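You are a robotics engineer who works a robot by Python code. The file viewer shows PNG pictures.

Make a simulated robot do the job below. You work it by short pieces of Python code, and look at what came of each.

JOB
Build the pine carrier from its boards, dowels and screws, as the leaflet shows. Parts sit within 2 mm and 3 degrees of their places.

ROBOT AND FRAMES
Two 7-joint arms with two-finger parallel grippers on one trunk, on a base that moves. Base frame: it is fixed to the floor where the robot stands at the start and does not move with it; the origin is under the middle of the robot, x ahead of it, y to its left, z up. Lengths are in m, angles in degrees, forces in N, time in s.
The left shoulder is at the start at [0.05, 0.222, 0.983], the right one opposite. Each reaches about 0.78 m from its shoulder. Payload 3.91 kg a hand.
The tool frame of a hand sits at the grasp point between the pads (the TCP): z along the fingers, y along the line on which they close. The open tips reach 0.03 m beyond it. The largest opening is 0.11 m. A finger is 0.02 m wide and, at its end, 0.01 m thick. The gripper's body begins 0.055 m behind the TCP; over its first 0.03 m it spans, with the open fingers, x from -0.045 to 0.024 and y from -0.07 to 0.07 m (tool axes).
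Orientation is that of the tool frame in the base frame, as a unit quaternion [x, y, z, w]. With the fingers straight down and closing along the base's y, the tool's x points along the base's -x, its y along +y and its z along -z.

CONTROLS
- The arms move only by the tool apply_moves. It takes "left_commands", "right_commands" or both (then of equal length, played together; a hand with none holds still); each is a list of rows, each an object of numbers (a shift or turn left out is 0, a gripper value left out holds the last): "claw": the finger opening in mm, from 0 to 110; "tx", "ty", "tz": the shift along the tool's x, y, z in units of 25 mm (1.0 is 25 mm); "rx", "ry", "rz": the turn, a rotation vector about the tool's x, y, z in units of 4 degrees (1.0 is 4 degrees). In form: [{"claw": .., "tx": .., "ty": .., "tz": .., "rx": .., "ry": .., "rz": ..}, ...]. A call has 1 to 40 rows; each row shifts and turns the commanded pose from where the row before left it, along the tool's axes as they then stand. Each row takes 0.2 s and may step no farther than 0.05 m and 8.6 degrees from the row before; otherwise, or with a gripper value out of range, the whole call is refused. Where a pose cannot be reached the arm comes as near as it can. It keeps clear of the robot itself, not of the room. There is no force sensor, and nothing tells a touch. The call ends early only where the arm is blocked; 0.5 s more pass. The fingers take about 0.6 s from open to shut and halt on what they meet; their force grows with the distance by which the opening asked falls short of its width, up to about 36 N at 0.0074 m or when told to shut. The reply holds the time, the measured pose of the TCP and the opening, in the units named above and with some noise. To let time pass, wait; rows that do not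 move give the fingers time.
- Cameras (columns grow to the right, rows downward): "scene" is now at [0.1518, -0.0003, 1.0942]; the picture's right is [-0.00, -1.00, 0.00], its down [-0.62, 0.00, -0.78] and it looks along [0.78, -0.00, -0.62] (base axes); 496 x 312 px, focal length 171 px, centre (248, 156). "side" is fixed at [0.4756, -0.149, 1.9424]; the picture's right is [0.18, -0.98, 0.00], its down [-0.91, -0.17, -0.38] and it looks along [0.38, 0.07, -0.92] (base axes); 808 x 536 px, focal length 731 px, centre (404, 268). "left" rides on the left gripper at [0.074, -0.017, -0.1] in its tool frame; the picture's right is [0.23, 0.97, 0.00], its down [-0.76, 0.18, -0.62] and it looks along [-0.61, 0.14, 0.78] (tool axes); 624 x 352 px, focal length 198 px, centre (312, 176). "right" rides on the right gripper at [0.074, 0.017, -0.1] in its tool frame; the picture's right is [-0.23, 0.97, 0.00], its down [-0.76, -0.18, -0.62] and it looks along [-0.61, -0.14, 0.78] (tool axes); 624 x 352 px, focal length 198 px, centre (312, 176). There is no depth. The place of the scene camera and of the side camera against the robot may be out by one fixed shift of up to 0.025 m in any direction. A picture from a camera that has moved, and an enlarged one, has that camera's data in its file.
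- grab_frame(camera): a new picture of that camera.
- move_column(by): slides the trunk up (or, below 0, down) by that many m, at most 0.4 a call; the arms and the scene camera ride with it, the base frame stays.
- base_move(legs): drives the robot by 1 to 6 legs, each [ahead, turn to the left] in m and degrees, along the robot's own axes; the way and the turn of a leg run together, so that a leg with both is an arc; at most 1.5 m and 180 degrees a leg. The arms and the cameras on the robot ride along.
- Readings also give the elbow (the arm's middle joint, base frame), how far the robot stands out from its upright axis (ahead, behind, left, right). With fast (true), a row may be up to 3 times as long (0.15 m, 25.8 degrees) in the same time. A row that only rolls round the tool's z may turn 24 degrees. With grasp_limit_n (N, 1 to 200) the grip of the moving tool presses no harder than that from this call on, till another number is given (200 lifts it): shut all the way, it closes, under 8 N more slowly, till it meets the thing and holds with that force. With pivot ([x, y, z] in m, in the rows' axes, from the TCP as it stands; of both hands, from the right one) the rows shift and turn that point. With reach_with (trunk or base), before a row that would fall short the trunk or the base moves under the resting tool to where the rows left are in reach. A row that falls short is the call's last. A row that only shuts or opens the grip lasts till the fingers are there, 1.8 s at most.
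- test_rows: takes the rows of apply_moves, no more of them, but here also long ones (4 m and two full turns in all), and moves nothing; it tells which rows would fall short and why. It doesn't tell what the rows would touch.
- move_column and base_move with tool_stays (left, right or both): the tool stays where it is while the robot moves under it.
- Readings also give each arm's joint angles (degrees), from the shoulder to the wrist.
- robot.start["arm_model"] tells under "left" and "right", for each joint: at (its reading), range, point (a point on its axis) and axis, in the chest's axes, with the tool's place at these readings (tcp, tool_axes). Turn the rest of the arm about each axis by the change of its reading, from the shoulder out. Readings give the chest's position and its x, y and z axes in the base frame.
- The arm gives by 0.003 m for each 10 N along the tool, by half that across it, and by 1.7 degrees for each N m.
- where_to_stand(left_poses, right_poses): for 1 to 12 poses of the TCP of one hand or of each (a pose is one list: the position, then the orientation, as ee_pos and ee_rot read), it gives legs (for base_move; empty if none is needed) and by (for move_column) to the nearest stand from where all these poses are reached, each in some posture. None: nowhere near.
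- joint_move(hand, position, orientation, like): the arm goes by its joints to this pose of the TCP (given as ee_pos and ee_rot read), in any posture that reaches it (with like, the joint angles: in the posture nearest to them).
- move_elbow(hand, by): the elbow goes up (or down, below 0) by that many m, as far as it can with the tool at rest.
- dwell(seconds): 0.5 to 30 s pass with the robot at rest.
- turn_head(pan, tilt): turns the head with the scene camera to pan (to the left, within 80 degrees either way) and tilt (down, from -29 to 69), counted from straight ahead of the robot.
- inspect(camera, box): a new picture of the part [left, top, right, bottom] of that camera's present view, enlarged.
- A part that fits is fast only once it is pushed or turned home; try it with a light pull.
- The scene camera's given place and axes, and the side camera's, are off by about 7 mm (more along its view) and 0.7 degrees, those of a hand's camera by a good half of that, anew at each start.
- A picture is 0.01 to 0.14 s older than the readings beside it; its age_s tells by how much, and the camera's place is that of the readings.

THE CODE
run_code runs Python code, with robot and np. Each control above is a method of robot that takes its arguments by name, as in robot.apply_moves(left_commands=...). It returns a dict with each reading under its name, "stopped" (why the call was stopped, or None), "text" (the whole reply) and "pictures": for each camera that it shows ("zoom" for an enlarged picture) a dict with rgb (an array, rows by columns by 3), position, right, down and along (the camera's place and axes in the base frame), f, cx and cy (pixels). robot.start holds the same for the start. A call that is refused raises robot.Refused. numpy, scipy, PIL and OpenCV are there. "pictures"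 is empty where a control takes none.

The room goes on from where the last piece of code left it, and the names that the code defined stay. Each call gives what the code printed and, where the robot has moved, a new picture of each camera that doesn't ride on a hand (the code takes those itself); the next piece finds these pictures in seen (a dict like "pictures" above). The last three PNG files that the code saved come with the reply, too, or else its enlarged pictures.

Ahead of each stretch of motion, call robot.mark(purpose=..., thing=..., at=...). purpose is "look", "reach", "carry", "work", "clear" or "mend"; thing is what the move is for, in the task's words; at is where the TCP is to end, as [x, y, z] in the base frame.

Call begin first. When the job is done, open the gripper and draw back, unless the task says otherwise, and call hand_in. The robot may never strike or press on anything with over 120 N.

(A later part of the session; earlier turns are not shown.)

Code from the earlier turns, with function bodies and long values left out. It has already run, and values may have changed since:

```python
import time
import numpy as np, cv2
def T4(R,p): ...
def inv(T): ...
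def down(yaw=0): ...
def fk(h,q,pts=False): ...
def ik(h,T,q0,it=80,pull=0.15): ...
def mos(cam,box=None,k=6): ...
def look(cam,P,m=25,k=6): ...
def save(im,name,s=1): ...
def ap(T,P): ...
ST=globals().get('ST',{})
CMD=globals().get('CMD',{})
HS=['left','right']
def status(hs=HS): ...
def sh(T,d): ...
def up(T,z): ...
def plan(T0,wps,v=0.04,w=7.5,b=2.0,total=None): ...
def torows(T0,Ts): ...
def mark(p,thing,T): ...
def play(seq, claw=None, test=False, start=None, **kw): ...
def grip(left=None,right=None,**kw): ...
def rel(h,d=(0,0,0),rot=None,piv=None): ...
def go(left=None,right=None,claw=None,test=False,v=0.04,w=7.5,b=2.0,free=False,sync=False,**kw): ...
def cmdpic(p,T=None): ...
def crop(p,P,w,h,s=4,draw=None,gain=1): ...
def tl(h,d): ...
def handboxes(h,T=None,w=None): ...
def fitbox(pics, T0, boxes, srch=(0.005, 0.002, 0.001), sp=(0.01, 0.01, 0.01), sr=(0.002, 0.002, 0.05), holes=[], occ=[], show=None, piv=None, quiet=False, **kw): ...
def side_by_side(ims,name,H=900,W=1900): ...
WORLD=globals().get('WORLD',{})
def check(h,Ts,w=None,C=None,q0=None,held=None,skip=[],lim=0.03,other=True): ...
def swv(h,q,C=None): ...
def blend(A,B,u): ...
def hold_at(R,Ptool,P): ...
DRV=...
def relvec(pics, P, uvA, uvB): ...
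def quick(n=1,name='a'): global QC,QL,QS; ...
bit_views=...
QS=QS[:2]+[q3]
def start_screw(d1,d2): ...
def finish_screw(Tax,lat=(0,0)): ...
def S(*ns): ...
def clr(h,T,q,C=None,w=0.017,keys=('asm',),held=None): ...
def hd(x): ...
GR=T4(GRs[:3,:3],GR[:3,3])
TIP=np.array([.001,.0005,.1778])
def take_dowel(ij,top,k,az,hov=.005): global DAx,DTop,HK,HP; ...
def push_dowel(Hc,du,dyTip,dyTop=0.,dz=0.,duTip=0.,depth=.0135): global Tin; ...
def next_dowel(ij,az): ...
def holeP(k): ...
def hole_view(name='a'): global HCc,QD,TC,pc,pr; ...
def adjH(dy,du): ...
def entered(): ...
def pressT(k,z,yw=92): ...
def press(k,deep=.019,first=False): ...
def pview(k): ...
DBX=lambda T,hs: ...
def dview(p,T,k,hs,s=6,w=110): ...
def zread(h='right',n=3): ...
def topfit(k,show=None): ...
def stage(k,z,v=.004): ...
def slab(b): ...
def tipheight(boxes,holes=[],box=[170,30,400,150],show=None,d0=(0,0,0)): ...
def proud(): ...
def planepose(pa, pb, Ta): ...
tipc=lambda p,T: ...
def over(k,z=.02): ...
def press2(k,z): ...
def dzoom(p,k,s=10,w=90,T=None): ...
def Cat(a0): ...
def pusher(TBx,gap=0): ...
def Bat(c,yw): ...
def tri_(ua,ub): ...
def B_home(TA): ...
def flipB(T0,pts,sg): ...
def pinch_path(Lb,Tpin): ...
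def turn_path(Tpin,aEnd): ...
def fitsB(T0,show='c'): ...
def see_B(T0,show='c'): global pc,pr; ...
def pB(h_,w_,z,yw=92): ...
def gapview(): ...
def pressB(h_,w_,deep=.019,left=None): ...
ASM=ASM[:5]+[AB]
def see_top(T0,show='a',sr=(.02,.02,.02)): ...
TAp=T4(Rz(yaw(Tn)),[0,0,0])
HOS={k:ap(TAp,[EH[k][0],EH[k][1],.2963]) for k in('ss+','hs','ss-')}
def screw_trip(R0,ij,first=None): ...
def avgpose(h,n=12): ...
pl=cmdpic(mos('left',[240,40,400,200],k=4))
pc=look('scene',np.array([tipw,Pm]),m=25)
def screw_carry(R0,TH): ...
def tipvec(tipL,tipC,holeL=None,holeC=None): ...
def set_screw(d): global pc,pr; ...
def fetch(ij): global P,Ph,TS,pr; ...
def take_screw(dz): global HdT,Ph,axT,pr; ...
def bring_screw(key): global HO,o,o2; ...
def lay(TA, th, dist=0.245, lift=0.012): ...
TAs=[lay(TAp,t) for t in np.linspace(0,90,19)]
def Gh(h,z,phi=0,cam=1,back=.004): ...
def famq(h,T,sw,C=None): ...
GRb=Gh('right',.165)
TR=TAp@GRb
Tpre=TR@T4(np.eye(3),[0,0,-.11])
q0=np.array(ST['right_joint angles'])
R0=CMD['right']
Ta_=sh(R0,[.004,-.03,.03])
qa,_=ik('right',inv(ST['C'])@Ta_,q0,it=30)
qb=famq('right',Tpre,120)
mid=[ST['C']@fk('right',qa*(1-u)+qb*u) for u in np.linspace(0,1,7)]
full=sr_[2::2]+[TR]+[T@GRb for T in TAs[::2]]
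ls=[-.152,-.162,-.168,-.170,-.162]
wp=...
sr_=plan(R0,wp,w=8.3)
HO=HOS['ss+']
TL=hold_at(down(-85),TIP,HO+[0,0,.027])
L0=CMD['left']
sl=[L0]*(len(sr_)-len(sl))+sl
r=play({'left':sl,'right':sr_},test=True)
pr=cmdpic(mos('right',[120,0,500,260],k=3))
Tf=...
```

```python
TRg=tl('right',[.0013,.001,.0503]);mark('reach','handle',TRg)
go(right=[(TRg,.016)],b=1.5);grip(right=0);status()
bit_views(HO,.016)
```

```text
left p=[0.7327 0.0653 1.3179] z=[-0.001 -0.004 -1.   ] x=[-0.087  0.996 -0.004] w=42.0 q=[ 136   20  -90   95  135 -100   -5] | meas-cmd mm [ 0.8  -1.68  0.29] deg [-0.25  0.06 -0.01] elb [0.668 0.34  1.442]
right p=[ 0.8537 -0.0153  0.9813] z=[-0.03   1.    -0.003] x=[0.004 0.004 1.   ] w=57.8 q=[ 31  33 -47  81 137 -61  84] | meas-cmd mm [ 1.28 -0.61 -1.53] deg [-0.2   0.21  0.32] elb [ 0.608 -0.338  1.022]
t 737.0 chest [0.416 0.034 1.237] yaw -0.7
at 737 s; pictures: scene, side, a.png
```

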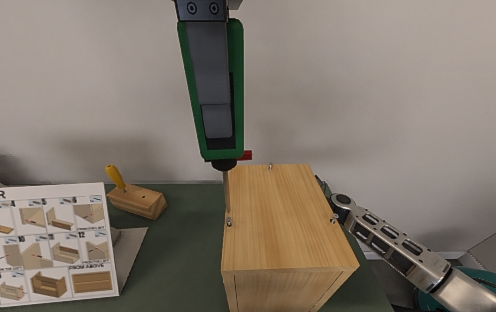

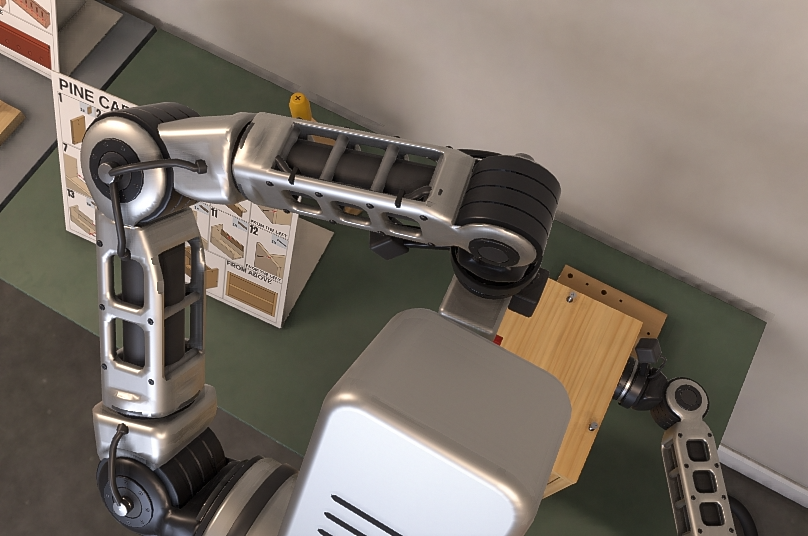

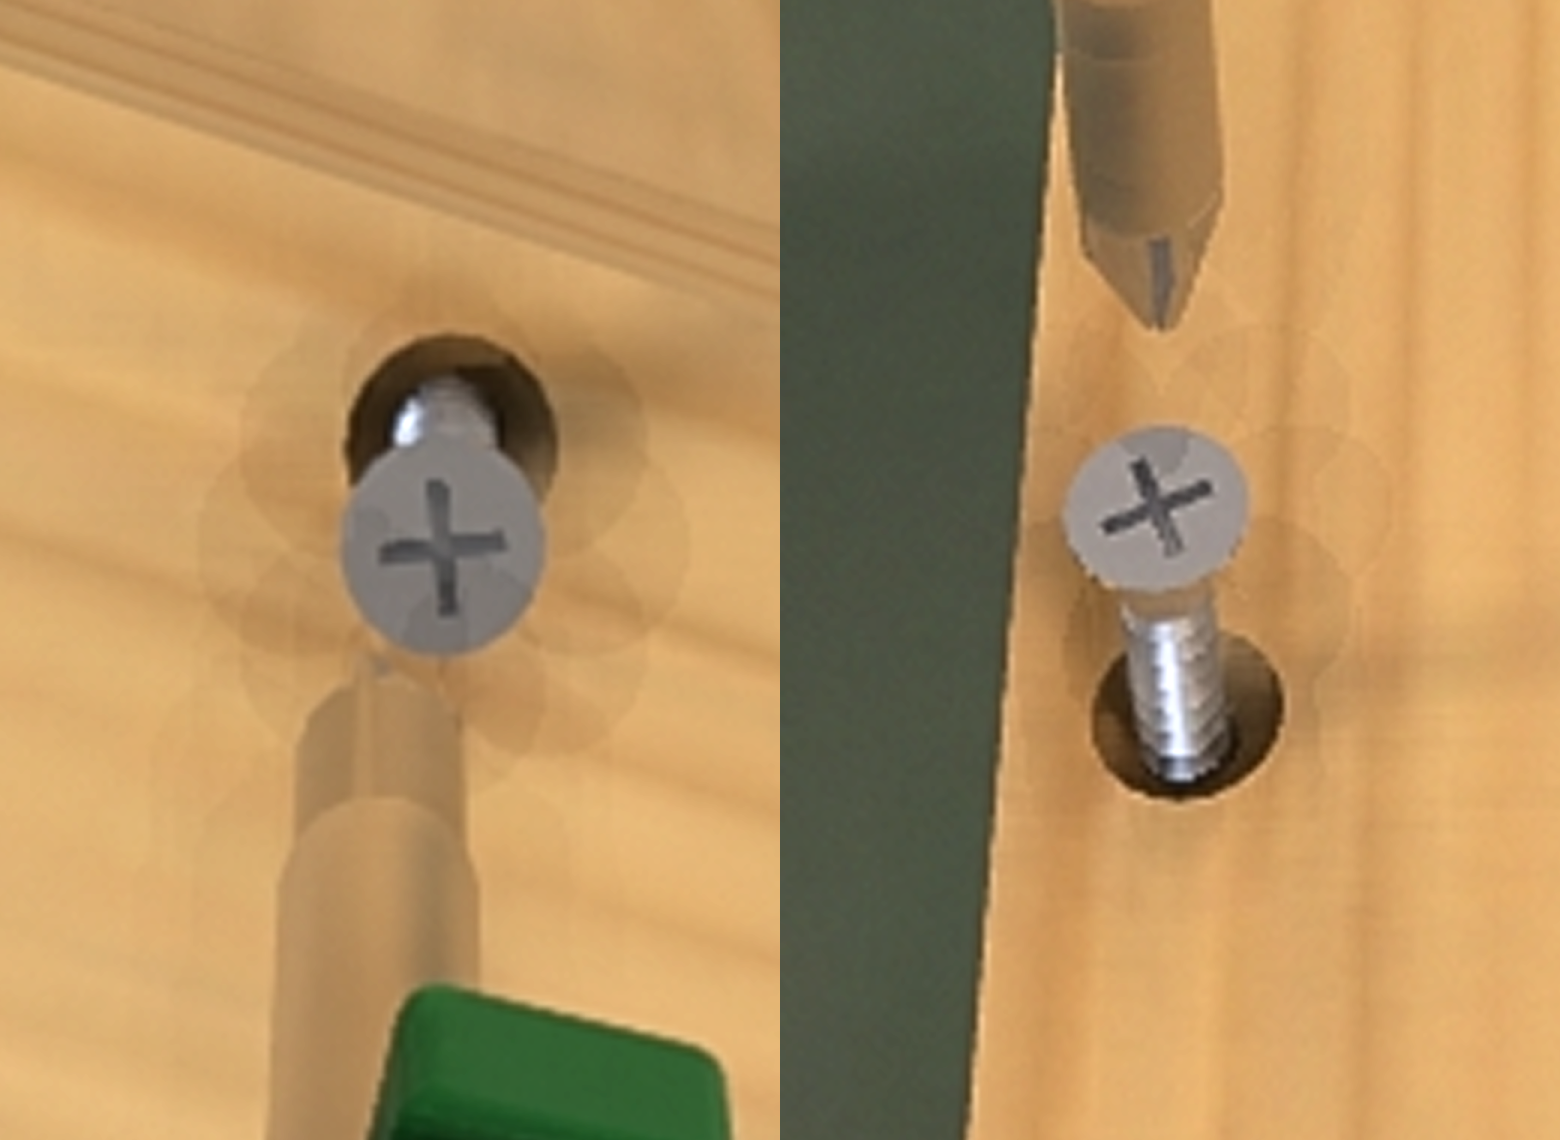

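```python
def bitvec(tip,head,hole,hgt=.016,qs=None):
    qs=qs or [crop(p,HO+[0,0,hgt*0.7],130,190,6) for p in(pl,pc)];f=lambda x:[np.array(x[0],float),np.array(x[1],float)-[780,0]]
    dh,r0=relvec(qs,HO,f(hole),f(head));d1,r1=relvec(qs,HO+dh,f(head),f(tip));d1=-d1;d2=d1-dh
    print('hole->head',(dh*1e3).round(2),r0,'tip->head',(d1*1e3).round(2),r1,'tip->hole',(d2*1e3).round(2));return d1,d2
qs=[crop(p,HO+[0,0,.016*0.7],130,190,6) for p in(pl,pc)];print([q.p(HO).round() for q in qs],[q.p(ap(CMD['left'],TIP)).round() for q in qs])
d1,d2=bitvec([(374,652),(1158,325)],[(443,548),(1157,508)],[(452,445),(1188,715)])
side_by_side([q.rgb[500:900,200:600] for q in qs[:1]]+[qs[1].rgb[150:550,180:580]],'a',H=800)
```

```text
[array([391., 494.]), array([408., 722.])] [array([391., 687.]), array([369., 349.])]
hole->head [-0.45  0.23 16.16] [-0.4 -1.7  1.7 -1. ] tip->head [  2.26   0.71 -15.47] [  2.9  11.6 -11.9   7.3] tip->hole [  2.71   0.48 -31.63]
at 737 s; pictures: a.png
```

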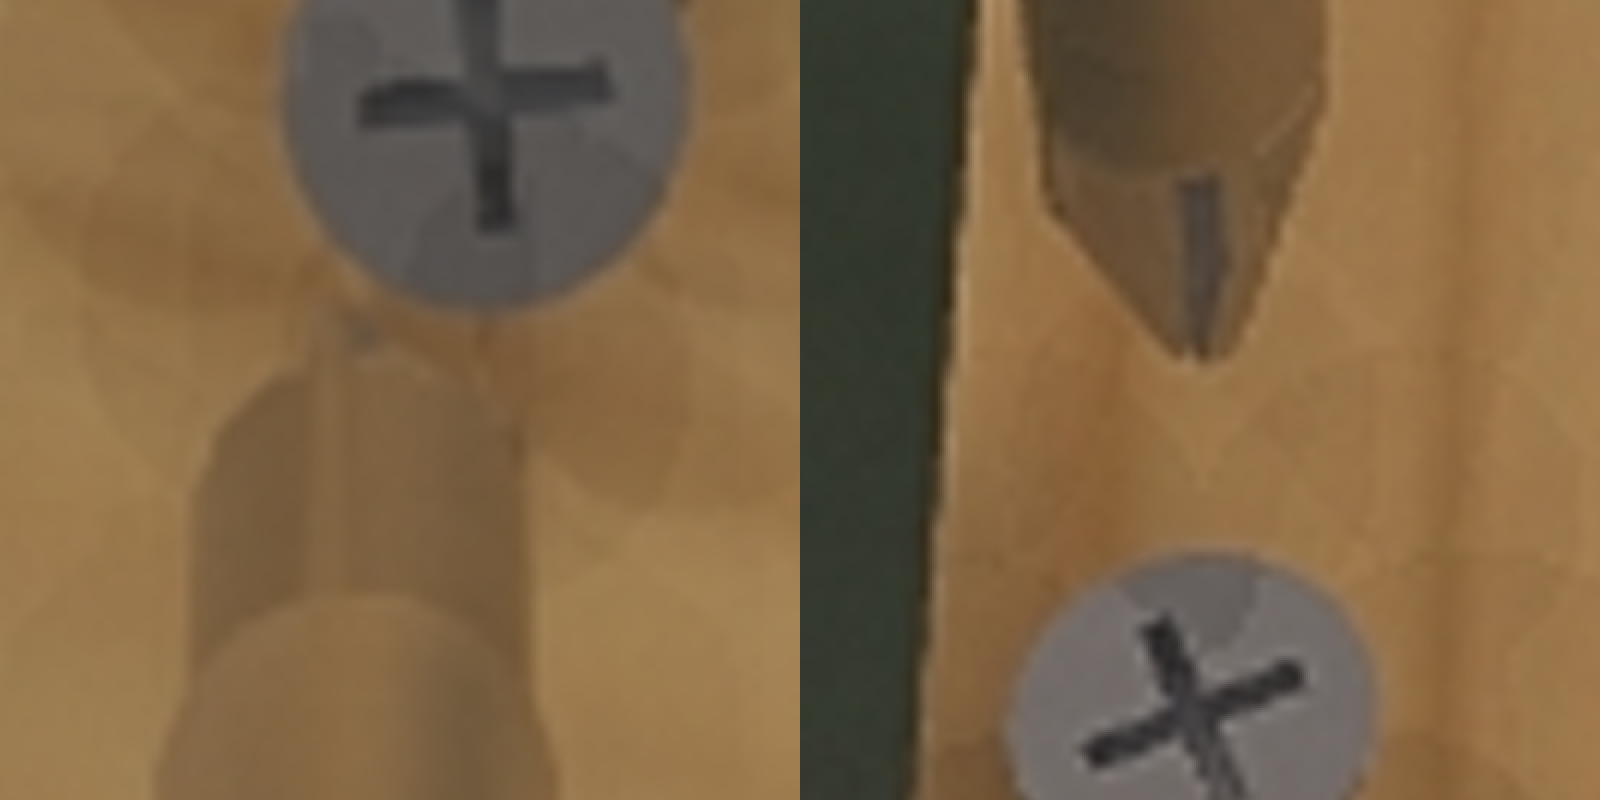

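```python
d1,d2=bitvec([(372,668),(1158,319)],[(443,548),(1157,508)],[(452,445),(1188,715)])
def near_head(d1):
    T=rel('left',d1+[0,0,.004]);mark('reach','screw',T);go(left=[(T,.005)],b=1.5);status(['left']);quick()
near_head(d1)
```

```text
hole->head [-0.45  0.23 16.16] [-0.4 -1.7  1.7 -1. ] tip->head [  2.3    0.94 -16.12] [ 1.7  6.9 -7.1  4.4] tip->hole [  2.75   0.72 -32.28]
left p=[0.7337 0.066  1.3051] z=[-0.    -0.005 -1.   ] x=[-0.089  0.996 -0.005] w=42.0 q=[134  21 -91  97 134 -99  -4] | meas-cmd mm [-0.5  -1.88 -0.34] deg [-0.28  0.03  0.11] elb [0.673 0.342 1.439]
t 738.4 chest [0.416 0.034 1.237] yaw -0.7
at 738 s; pictures: scene, side, a.png
```

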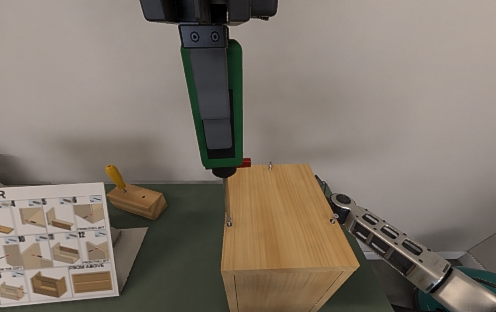

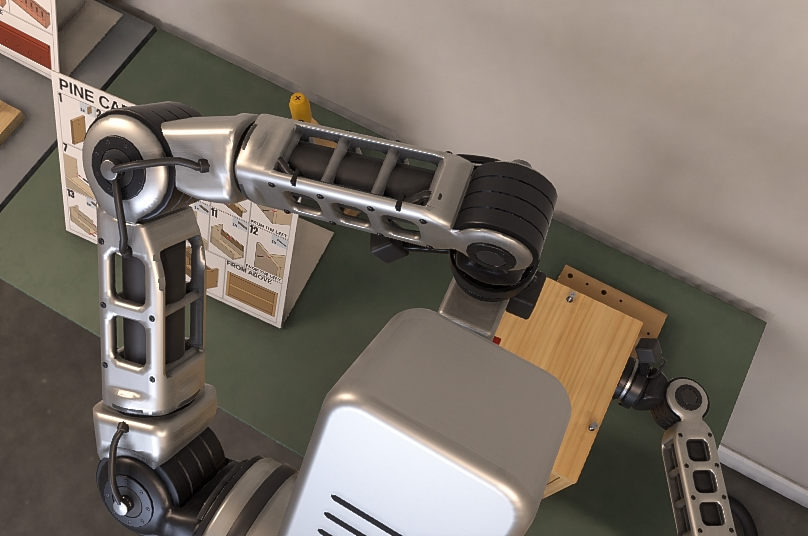

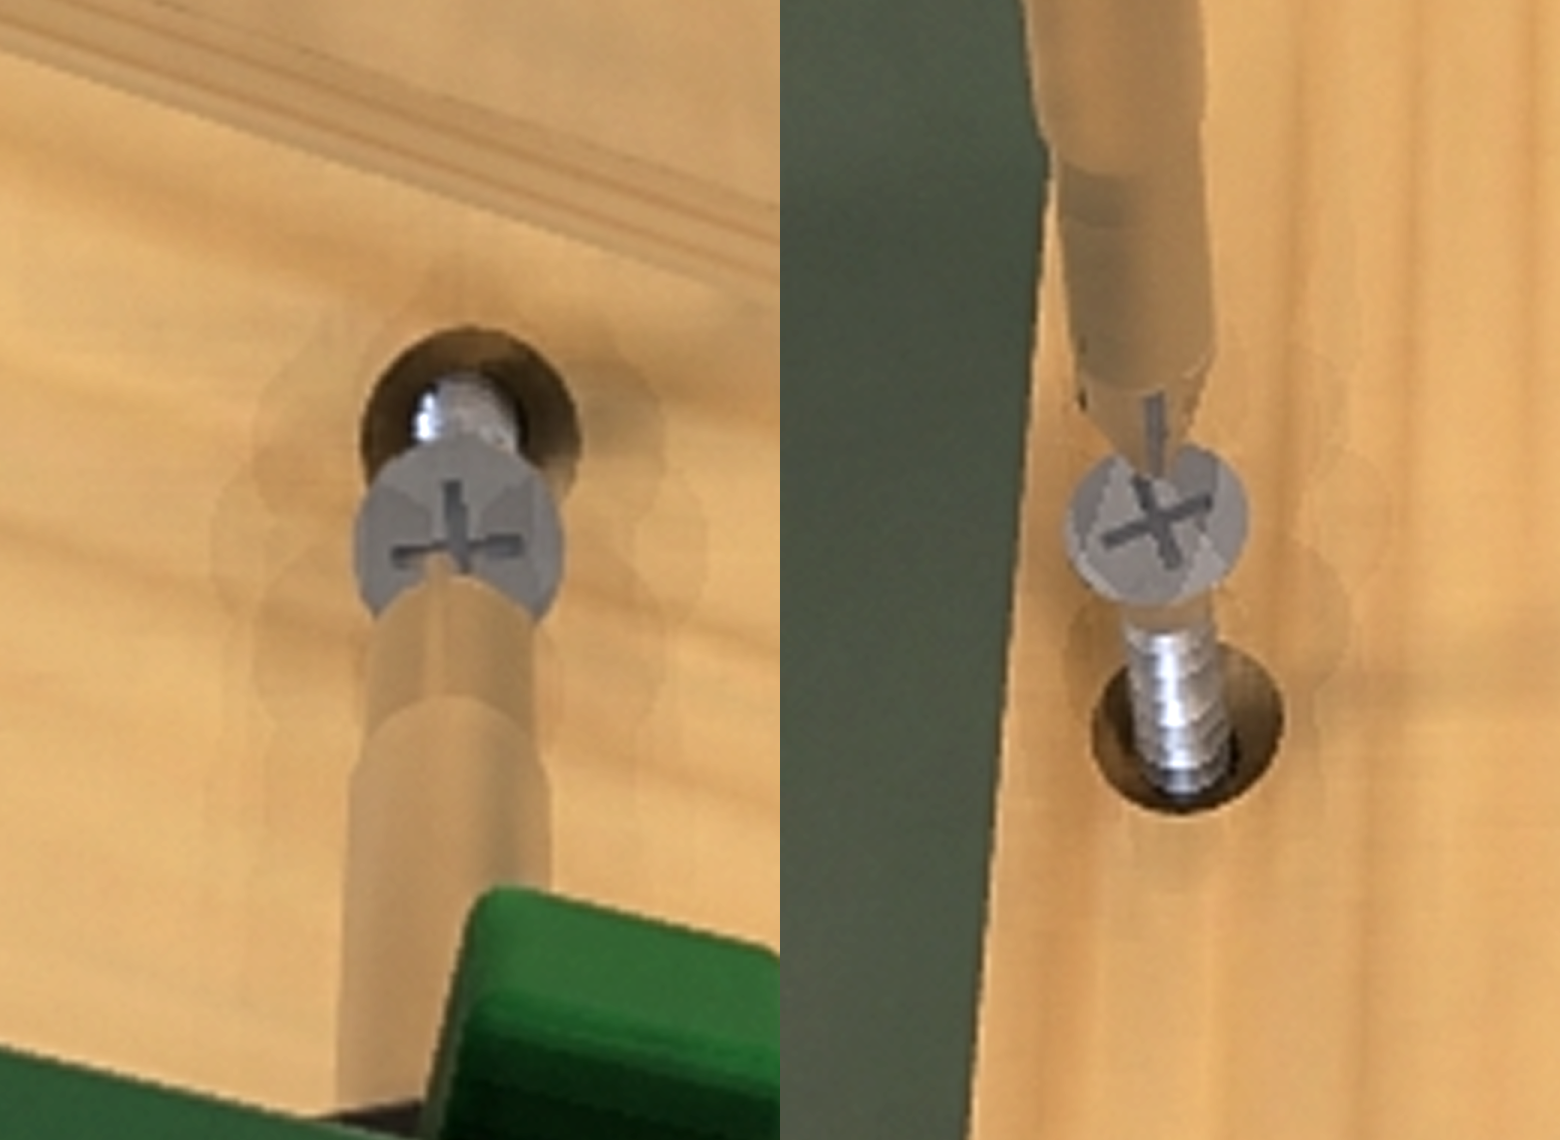

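```python
d1,d2=bitvec([(446,570),(1153,472)],[(459,547),(1157,522)],[(471,440),(1188,728)],qs=QS)
assert np.linalg.norm(d1[:2])<.0015 and -.006<d1[2]<-.002
Tax=start_screw(d1,d2);status(['right'])
```

```text
hole->head [-0.44  0.29 16.02] [-0.1 -0.5  0.5 -0.3] tip->head [ 0.43 -0.04 -4.03] [ 1.   3.6 -3.8  2.4] tip->hole [  0.88  -0.33 -20.05]
left p=[0.7346 0.0674 1.2972] z=[ 0.004 -0.006 -1.   ] x=[-0.093  0.996 -0.006] w=42.0 q=[134  22 -91  99 133 -98  -4] | meas-cmd mm [-0.56 -0.17  5.76] deg [-0.35 -0.21  0.31] elb [0.677 0.344 1.434]
t 741.0 chest [0.414 0.036 1.238] yaw -0.7
right p=[ 0.8537 -0.0162  0.9815] z=[-0.028  1.    -0.003] x=[0.003 0.003 1.   ] w=57.8 q=[ 31  33 -47  80 137 -61  84] | meas-cmd mm [ 1.22 -1.47 -1.31] deg [-0.16  0.19  0.19] elb [ 0.603 -0.338  1.026]
t 741.0 chest [0.414 0.036 1.238] yaw -0.7
at 744 s; pictures: scene, side, a.png
```

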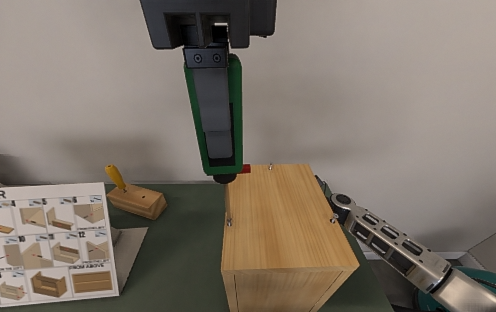

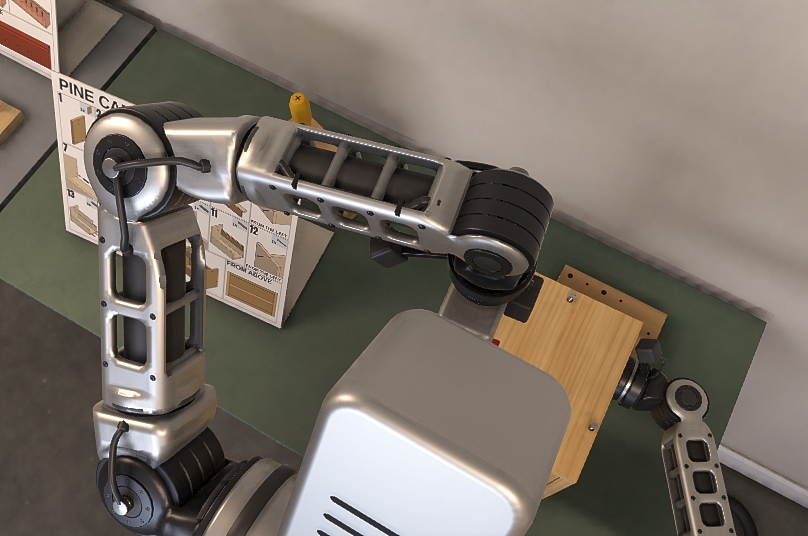

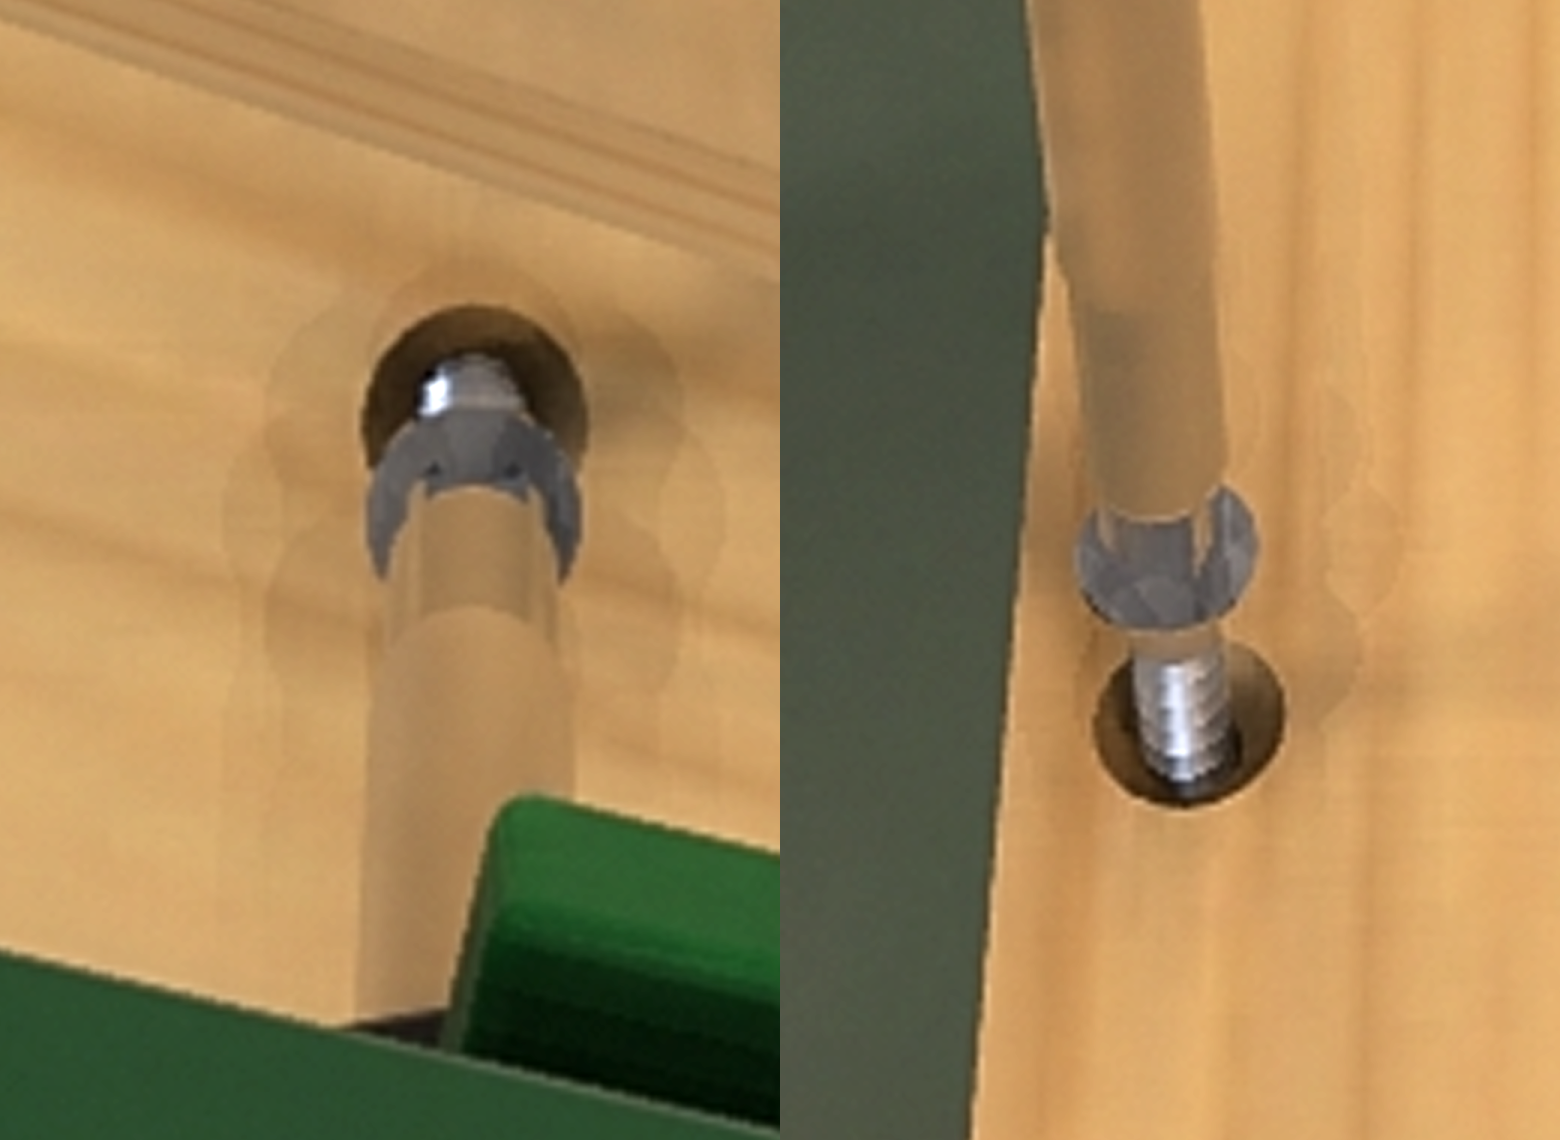

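```python
finish_screw(Tax);status(['right']);print('tip start z',Tax[2,3])
```

```text
left p=[0.7338 0.066  1.2836] z=[ 0.002 -0.002 -1.   ] x=[-0.105  0.994 -0.002] w=42.0 q=[133  22 -92 101 132 -96  -3] | meas-cmd mm [-1.29 -1.55 13.96] deg [-0.13 -0.12  1.03] elb [0.675 0.346 1.431]
t 751.7 chest [0.413 0.036 1.238] yaw -0.7
right p=[ 0.8532 -0.0161  0.9816] z=[-0.025  1.    -0.002] x=[0.001 0.002 1.   ] w=57.8 q=[ 31  33 -47  81 137 -61  84] | meas-cmd mm [ 0.73 -1.34 -1.23] deg [-0.09  0.08  0.02] elb [ 0.609 -0.339  1.025]
t 751.7 chest [0.413 0.036 1.238] yaw -0.7
tip start z 1.2854345158496157
at 753 s; pictures: scene, side, a.png
```

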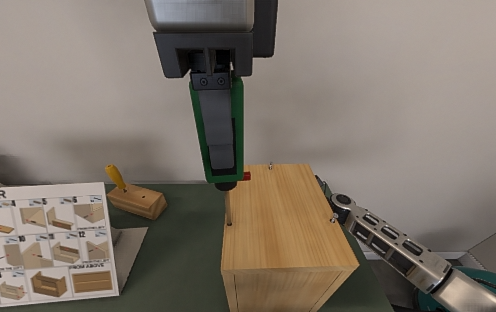

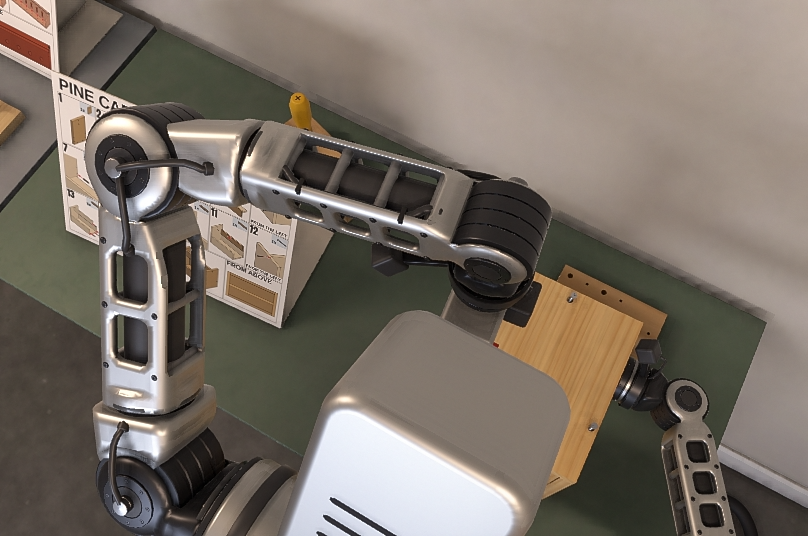

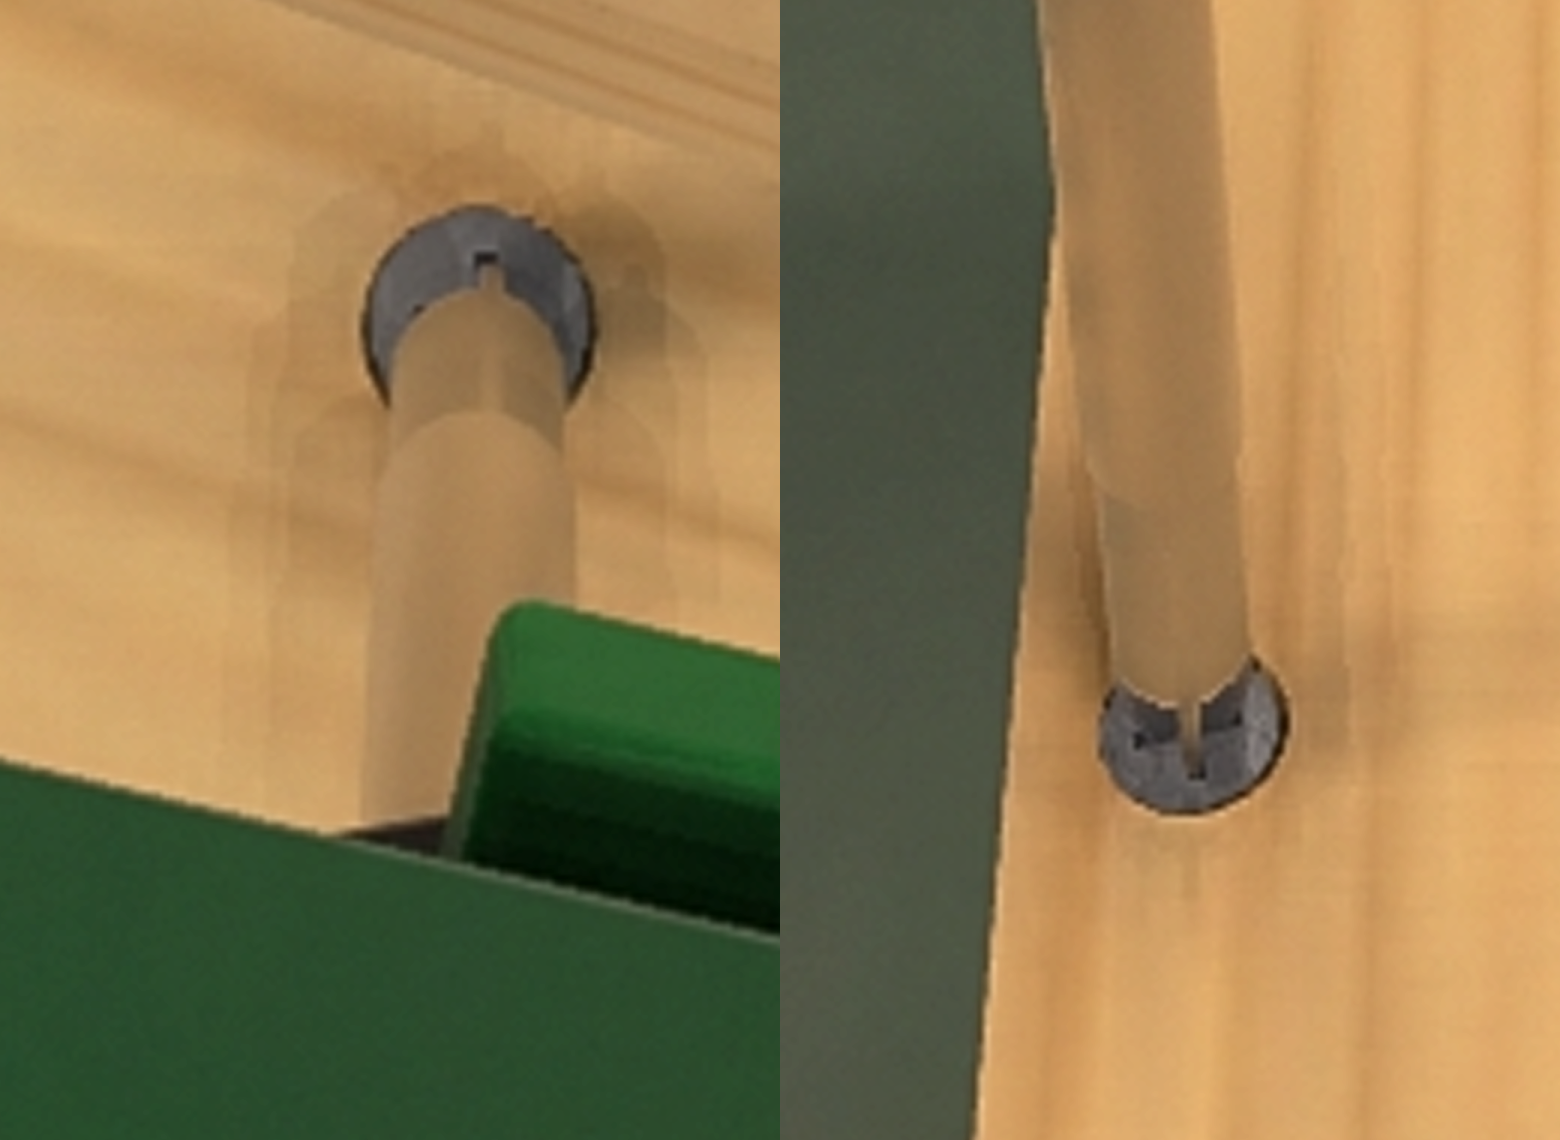

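```python
A0=QS[1].rgb[620:860,280:540].copy();time.sleep(.4) if 'time' in globals() else None
quick();A1=QS[1].rgb[620:860,280:540];side_by_side([A0,A1],'a',H=600)
dT=ap(CMD['left'],TIP)-HO;print(dT)
def next_screw_path(key,off):
    L0=CMD['left'];Lu=T4(L0[:3,:3],[L0[0,3],L0[1,3],1.318]);TL=hold_at(down(-85),TIP,HOS[key]+off)
    return TL,plan(L0,[(up(L0,.022),.008),(up(Lu,.008),.016),(up(TL,.008),.03),(TL,.008)],b=1.6)
TL,sl=next_screw_path('hs',np.array([.002,.001,.024]))
check('left',sl[4:],held=DRV,lim=.04);r=play({'left':sl},test=True)
```

```text
[ 0.0032  0.0006 -0.021 ]
left 9 rows, end q [ 124.   -5.  -91.   47.  118. -109.  -27.] limit margin 6 err 0.000 | held-asm 22@0, held-screws 5@0
13 rows: every row is in reach
at 753 s; pictures: scene, side, a.png
```

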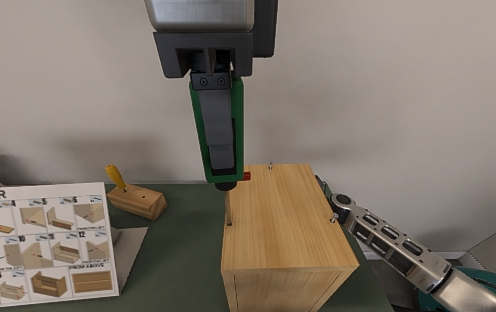

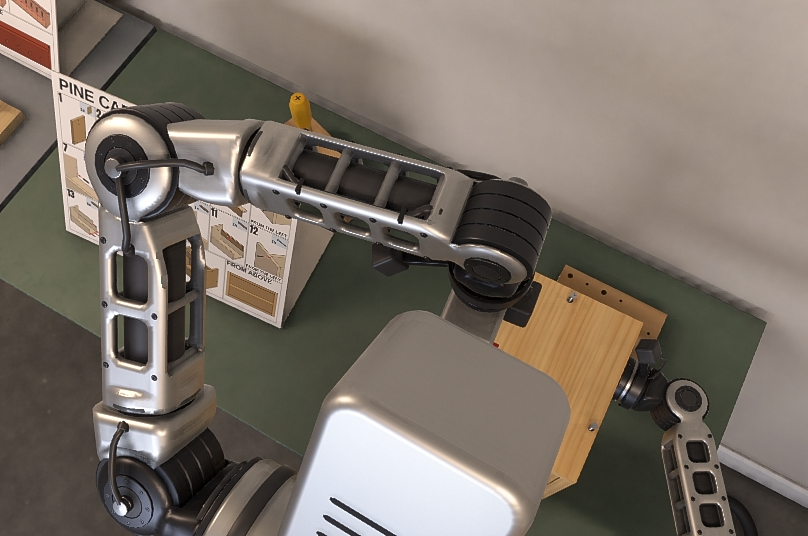

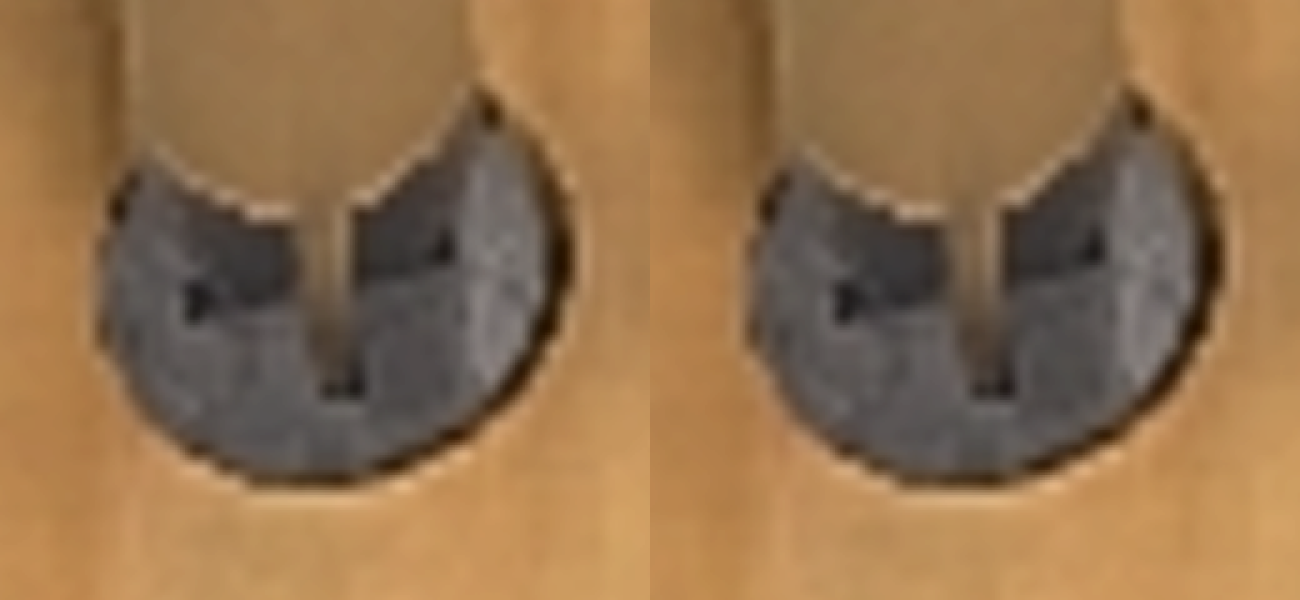

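```python
WORLD['screws']=(np.eye(4),[(HOS[k]+[-.005,-.005,0],HOS[k]+[.005,.005,.017]) for k in('hs','ss-')])
TL,sl=next_screw_path('ss-',np.array([.002,.001,.021]));HO=HOS['ss-']
check('left',sl[4:],held=DRV,lim=.04);r=play({'left':sl},test=True);assert 'short' not in r['text']
mark('reach','screw',TL);play({'left':sl});status();bit_views(HO,.016)
pz=look('scene',HOS['ss+'][None],m=14);save(crop(pz,HOS['ss+'],110,110,5,gain=1.3),'b')
```

```text
left 9 rows, end q [ 129.  -12.  -83.   64.  125. -104.   -2.] limit margin 10 err 0.000 | held-asm 21@8, held-screws 4@8
13 rows: every row is in reach
left p=[ 0.7381 -0.0962  1.314 ] z=[-0.001  0.002 -1.   ] x=[-0.088  0.996  0.002] w=42.0 q=[ 134  -11  -90   64  133 -100   -5] | meas-cmd mm [ 0.11 -0.25  2.43] deg [0.11 0.07 0.02] elb [0.675 0.176 1.439]
right p=[ 0.8539 -0.0163  0.981 ] z=[-0.028  1.    -0.002] x=[0.001 0.002 1.   ] w=57.8 q=[ 31  33 -47  81 137 -61  84] | meas-cmd mm [ 1.5  -1.57 -1.81] deg [-0.13  0.06  0.17] elb [ 0.604 -0.34   1.025]
t 755.9 chest [0.415 0.036 1.238] yaw -0.7
at 756 s; pictures: scene, side, a.png, b.png
```

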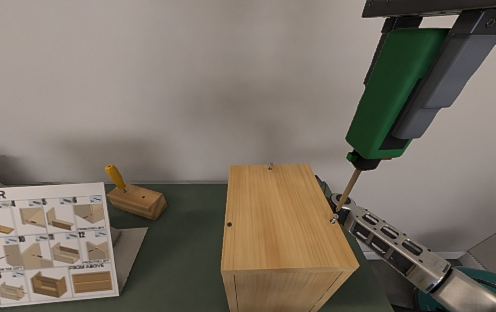

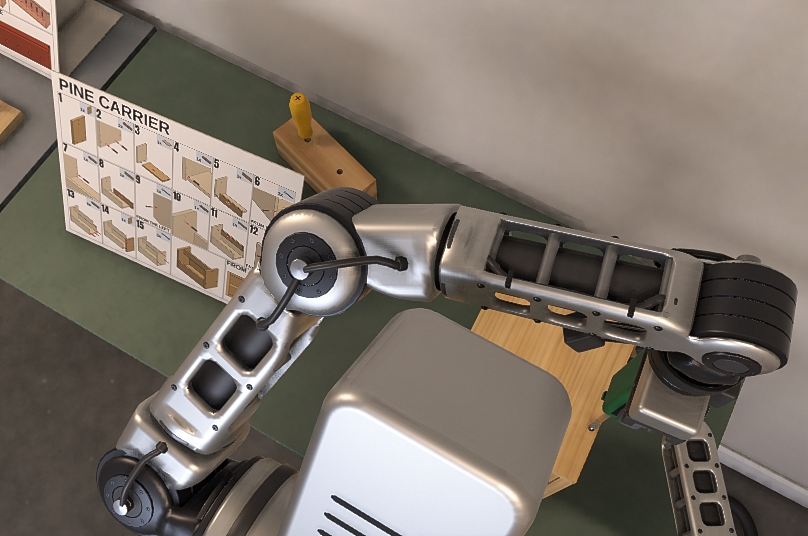

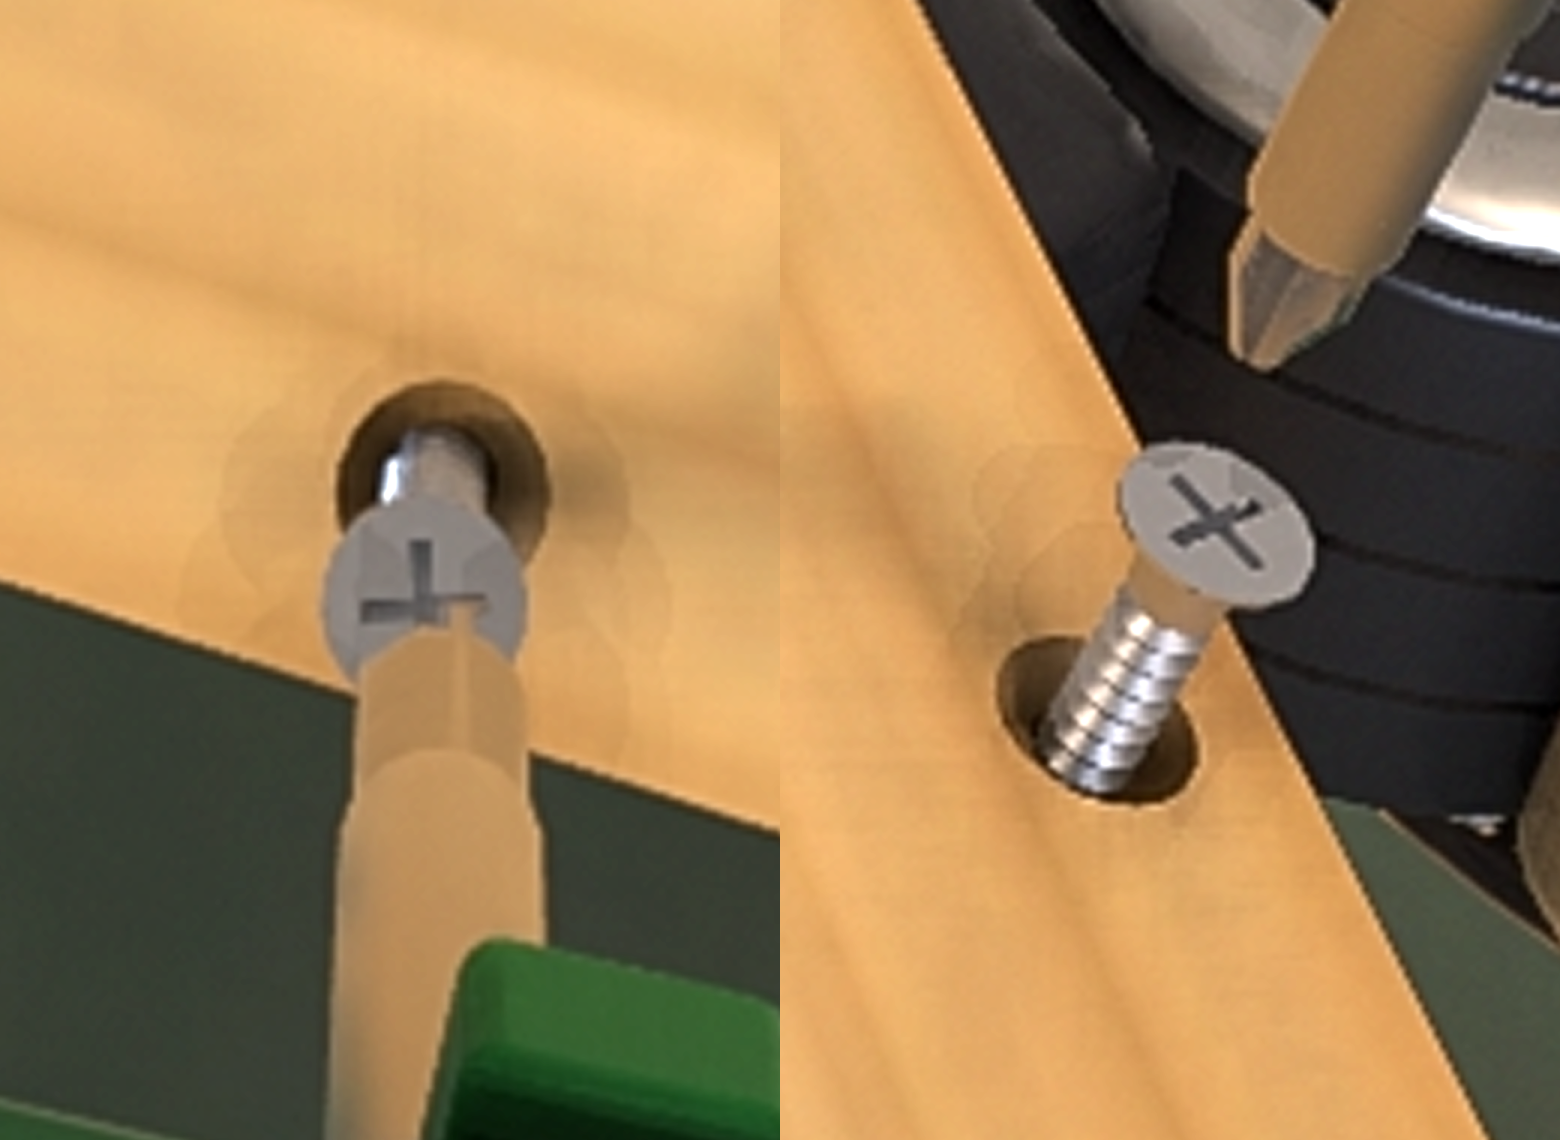

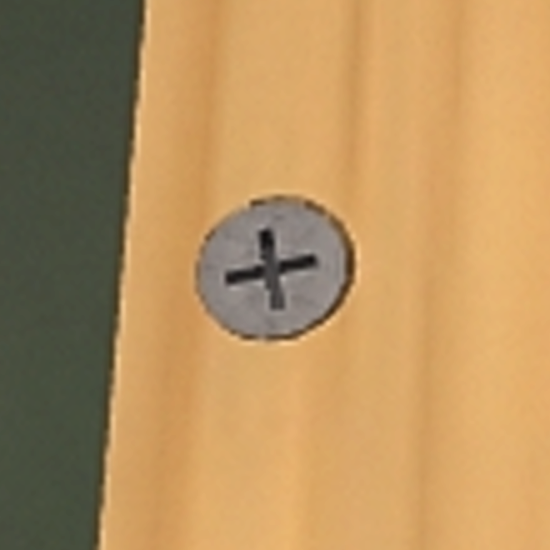

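```python
d1,d2=bitvec([(442,621),(1255,357)],[(424,606),(1216,525)],[(443,490),(1098,720)])
assert np.linalg.norm(d1[:2])<.004 and -.016<d1[2]<-.007
near_head(d1)
```

```text
hole->head [-0.48 -0.39 15.23] [ 1.1 -0.9  1.5  0.2] tip->head [  0.27  -2.61 -12.28] [-5.4  4.6 -7.4 -1.2] tip->hole [  0.75  -2.22 -27.52]
left p=[ 0.738 -0.1    1.305] z=[-0.003  0.002 -1.   ] x=[-0.087  0.996  0.003] w=42.0 q=[133 -12 -90  64 133 -99  -5] | meas-cmd mm [-0.3  -1.37  1.71] deg [ 0.13  0.17 -0.  ] elb [0.674 0.177 1.433]
t 757.1 chest [0.415 0.036 1.238] yaw -0.7
at 757 s; pictures: scene, side, a.png
```

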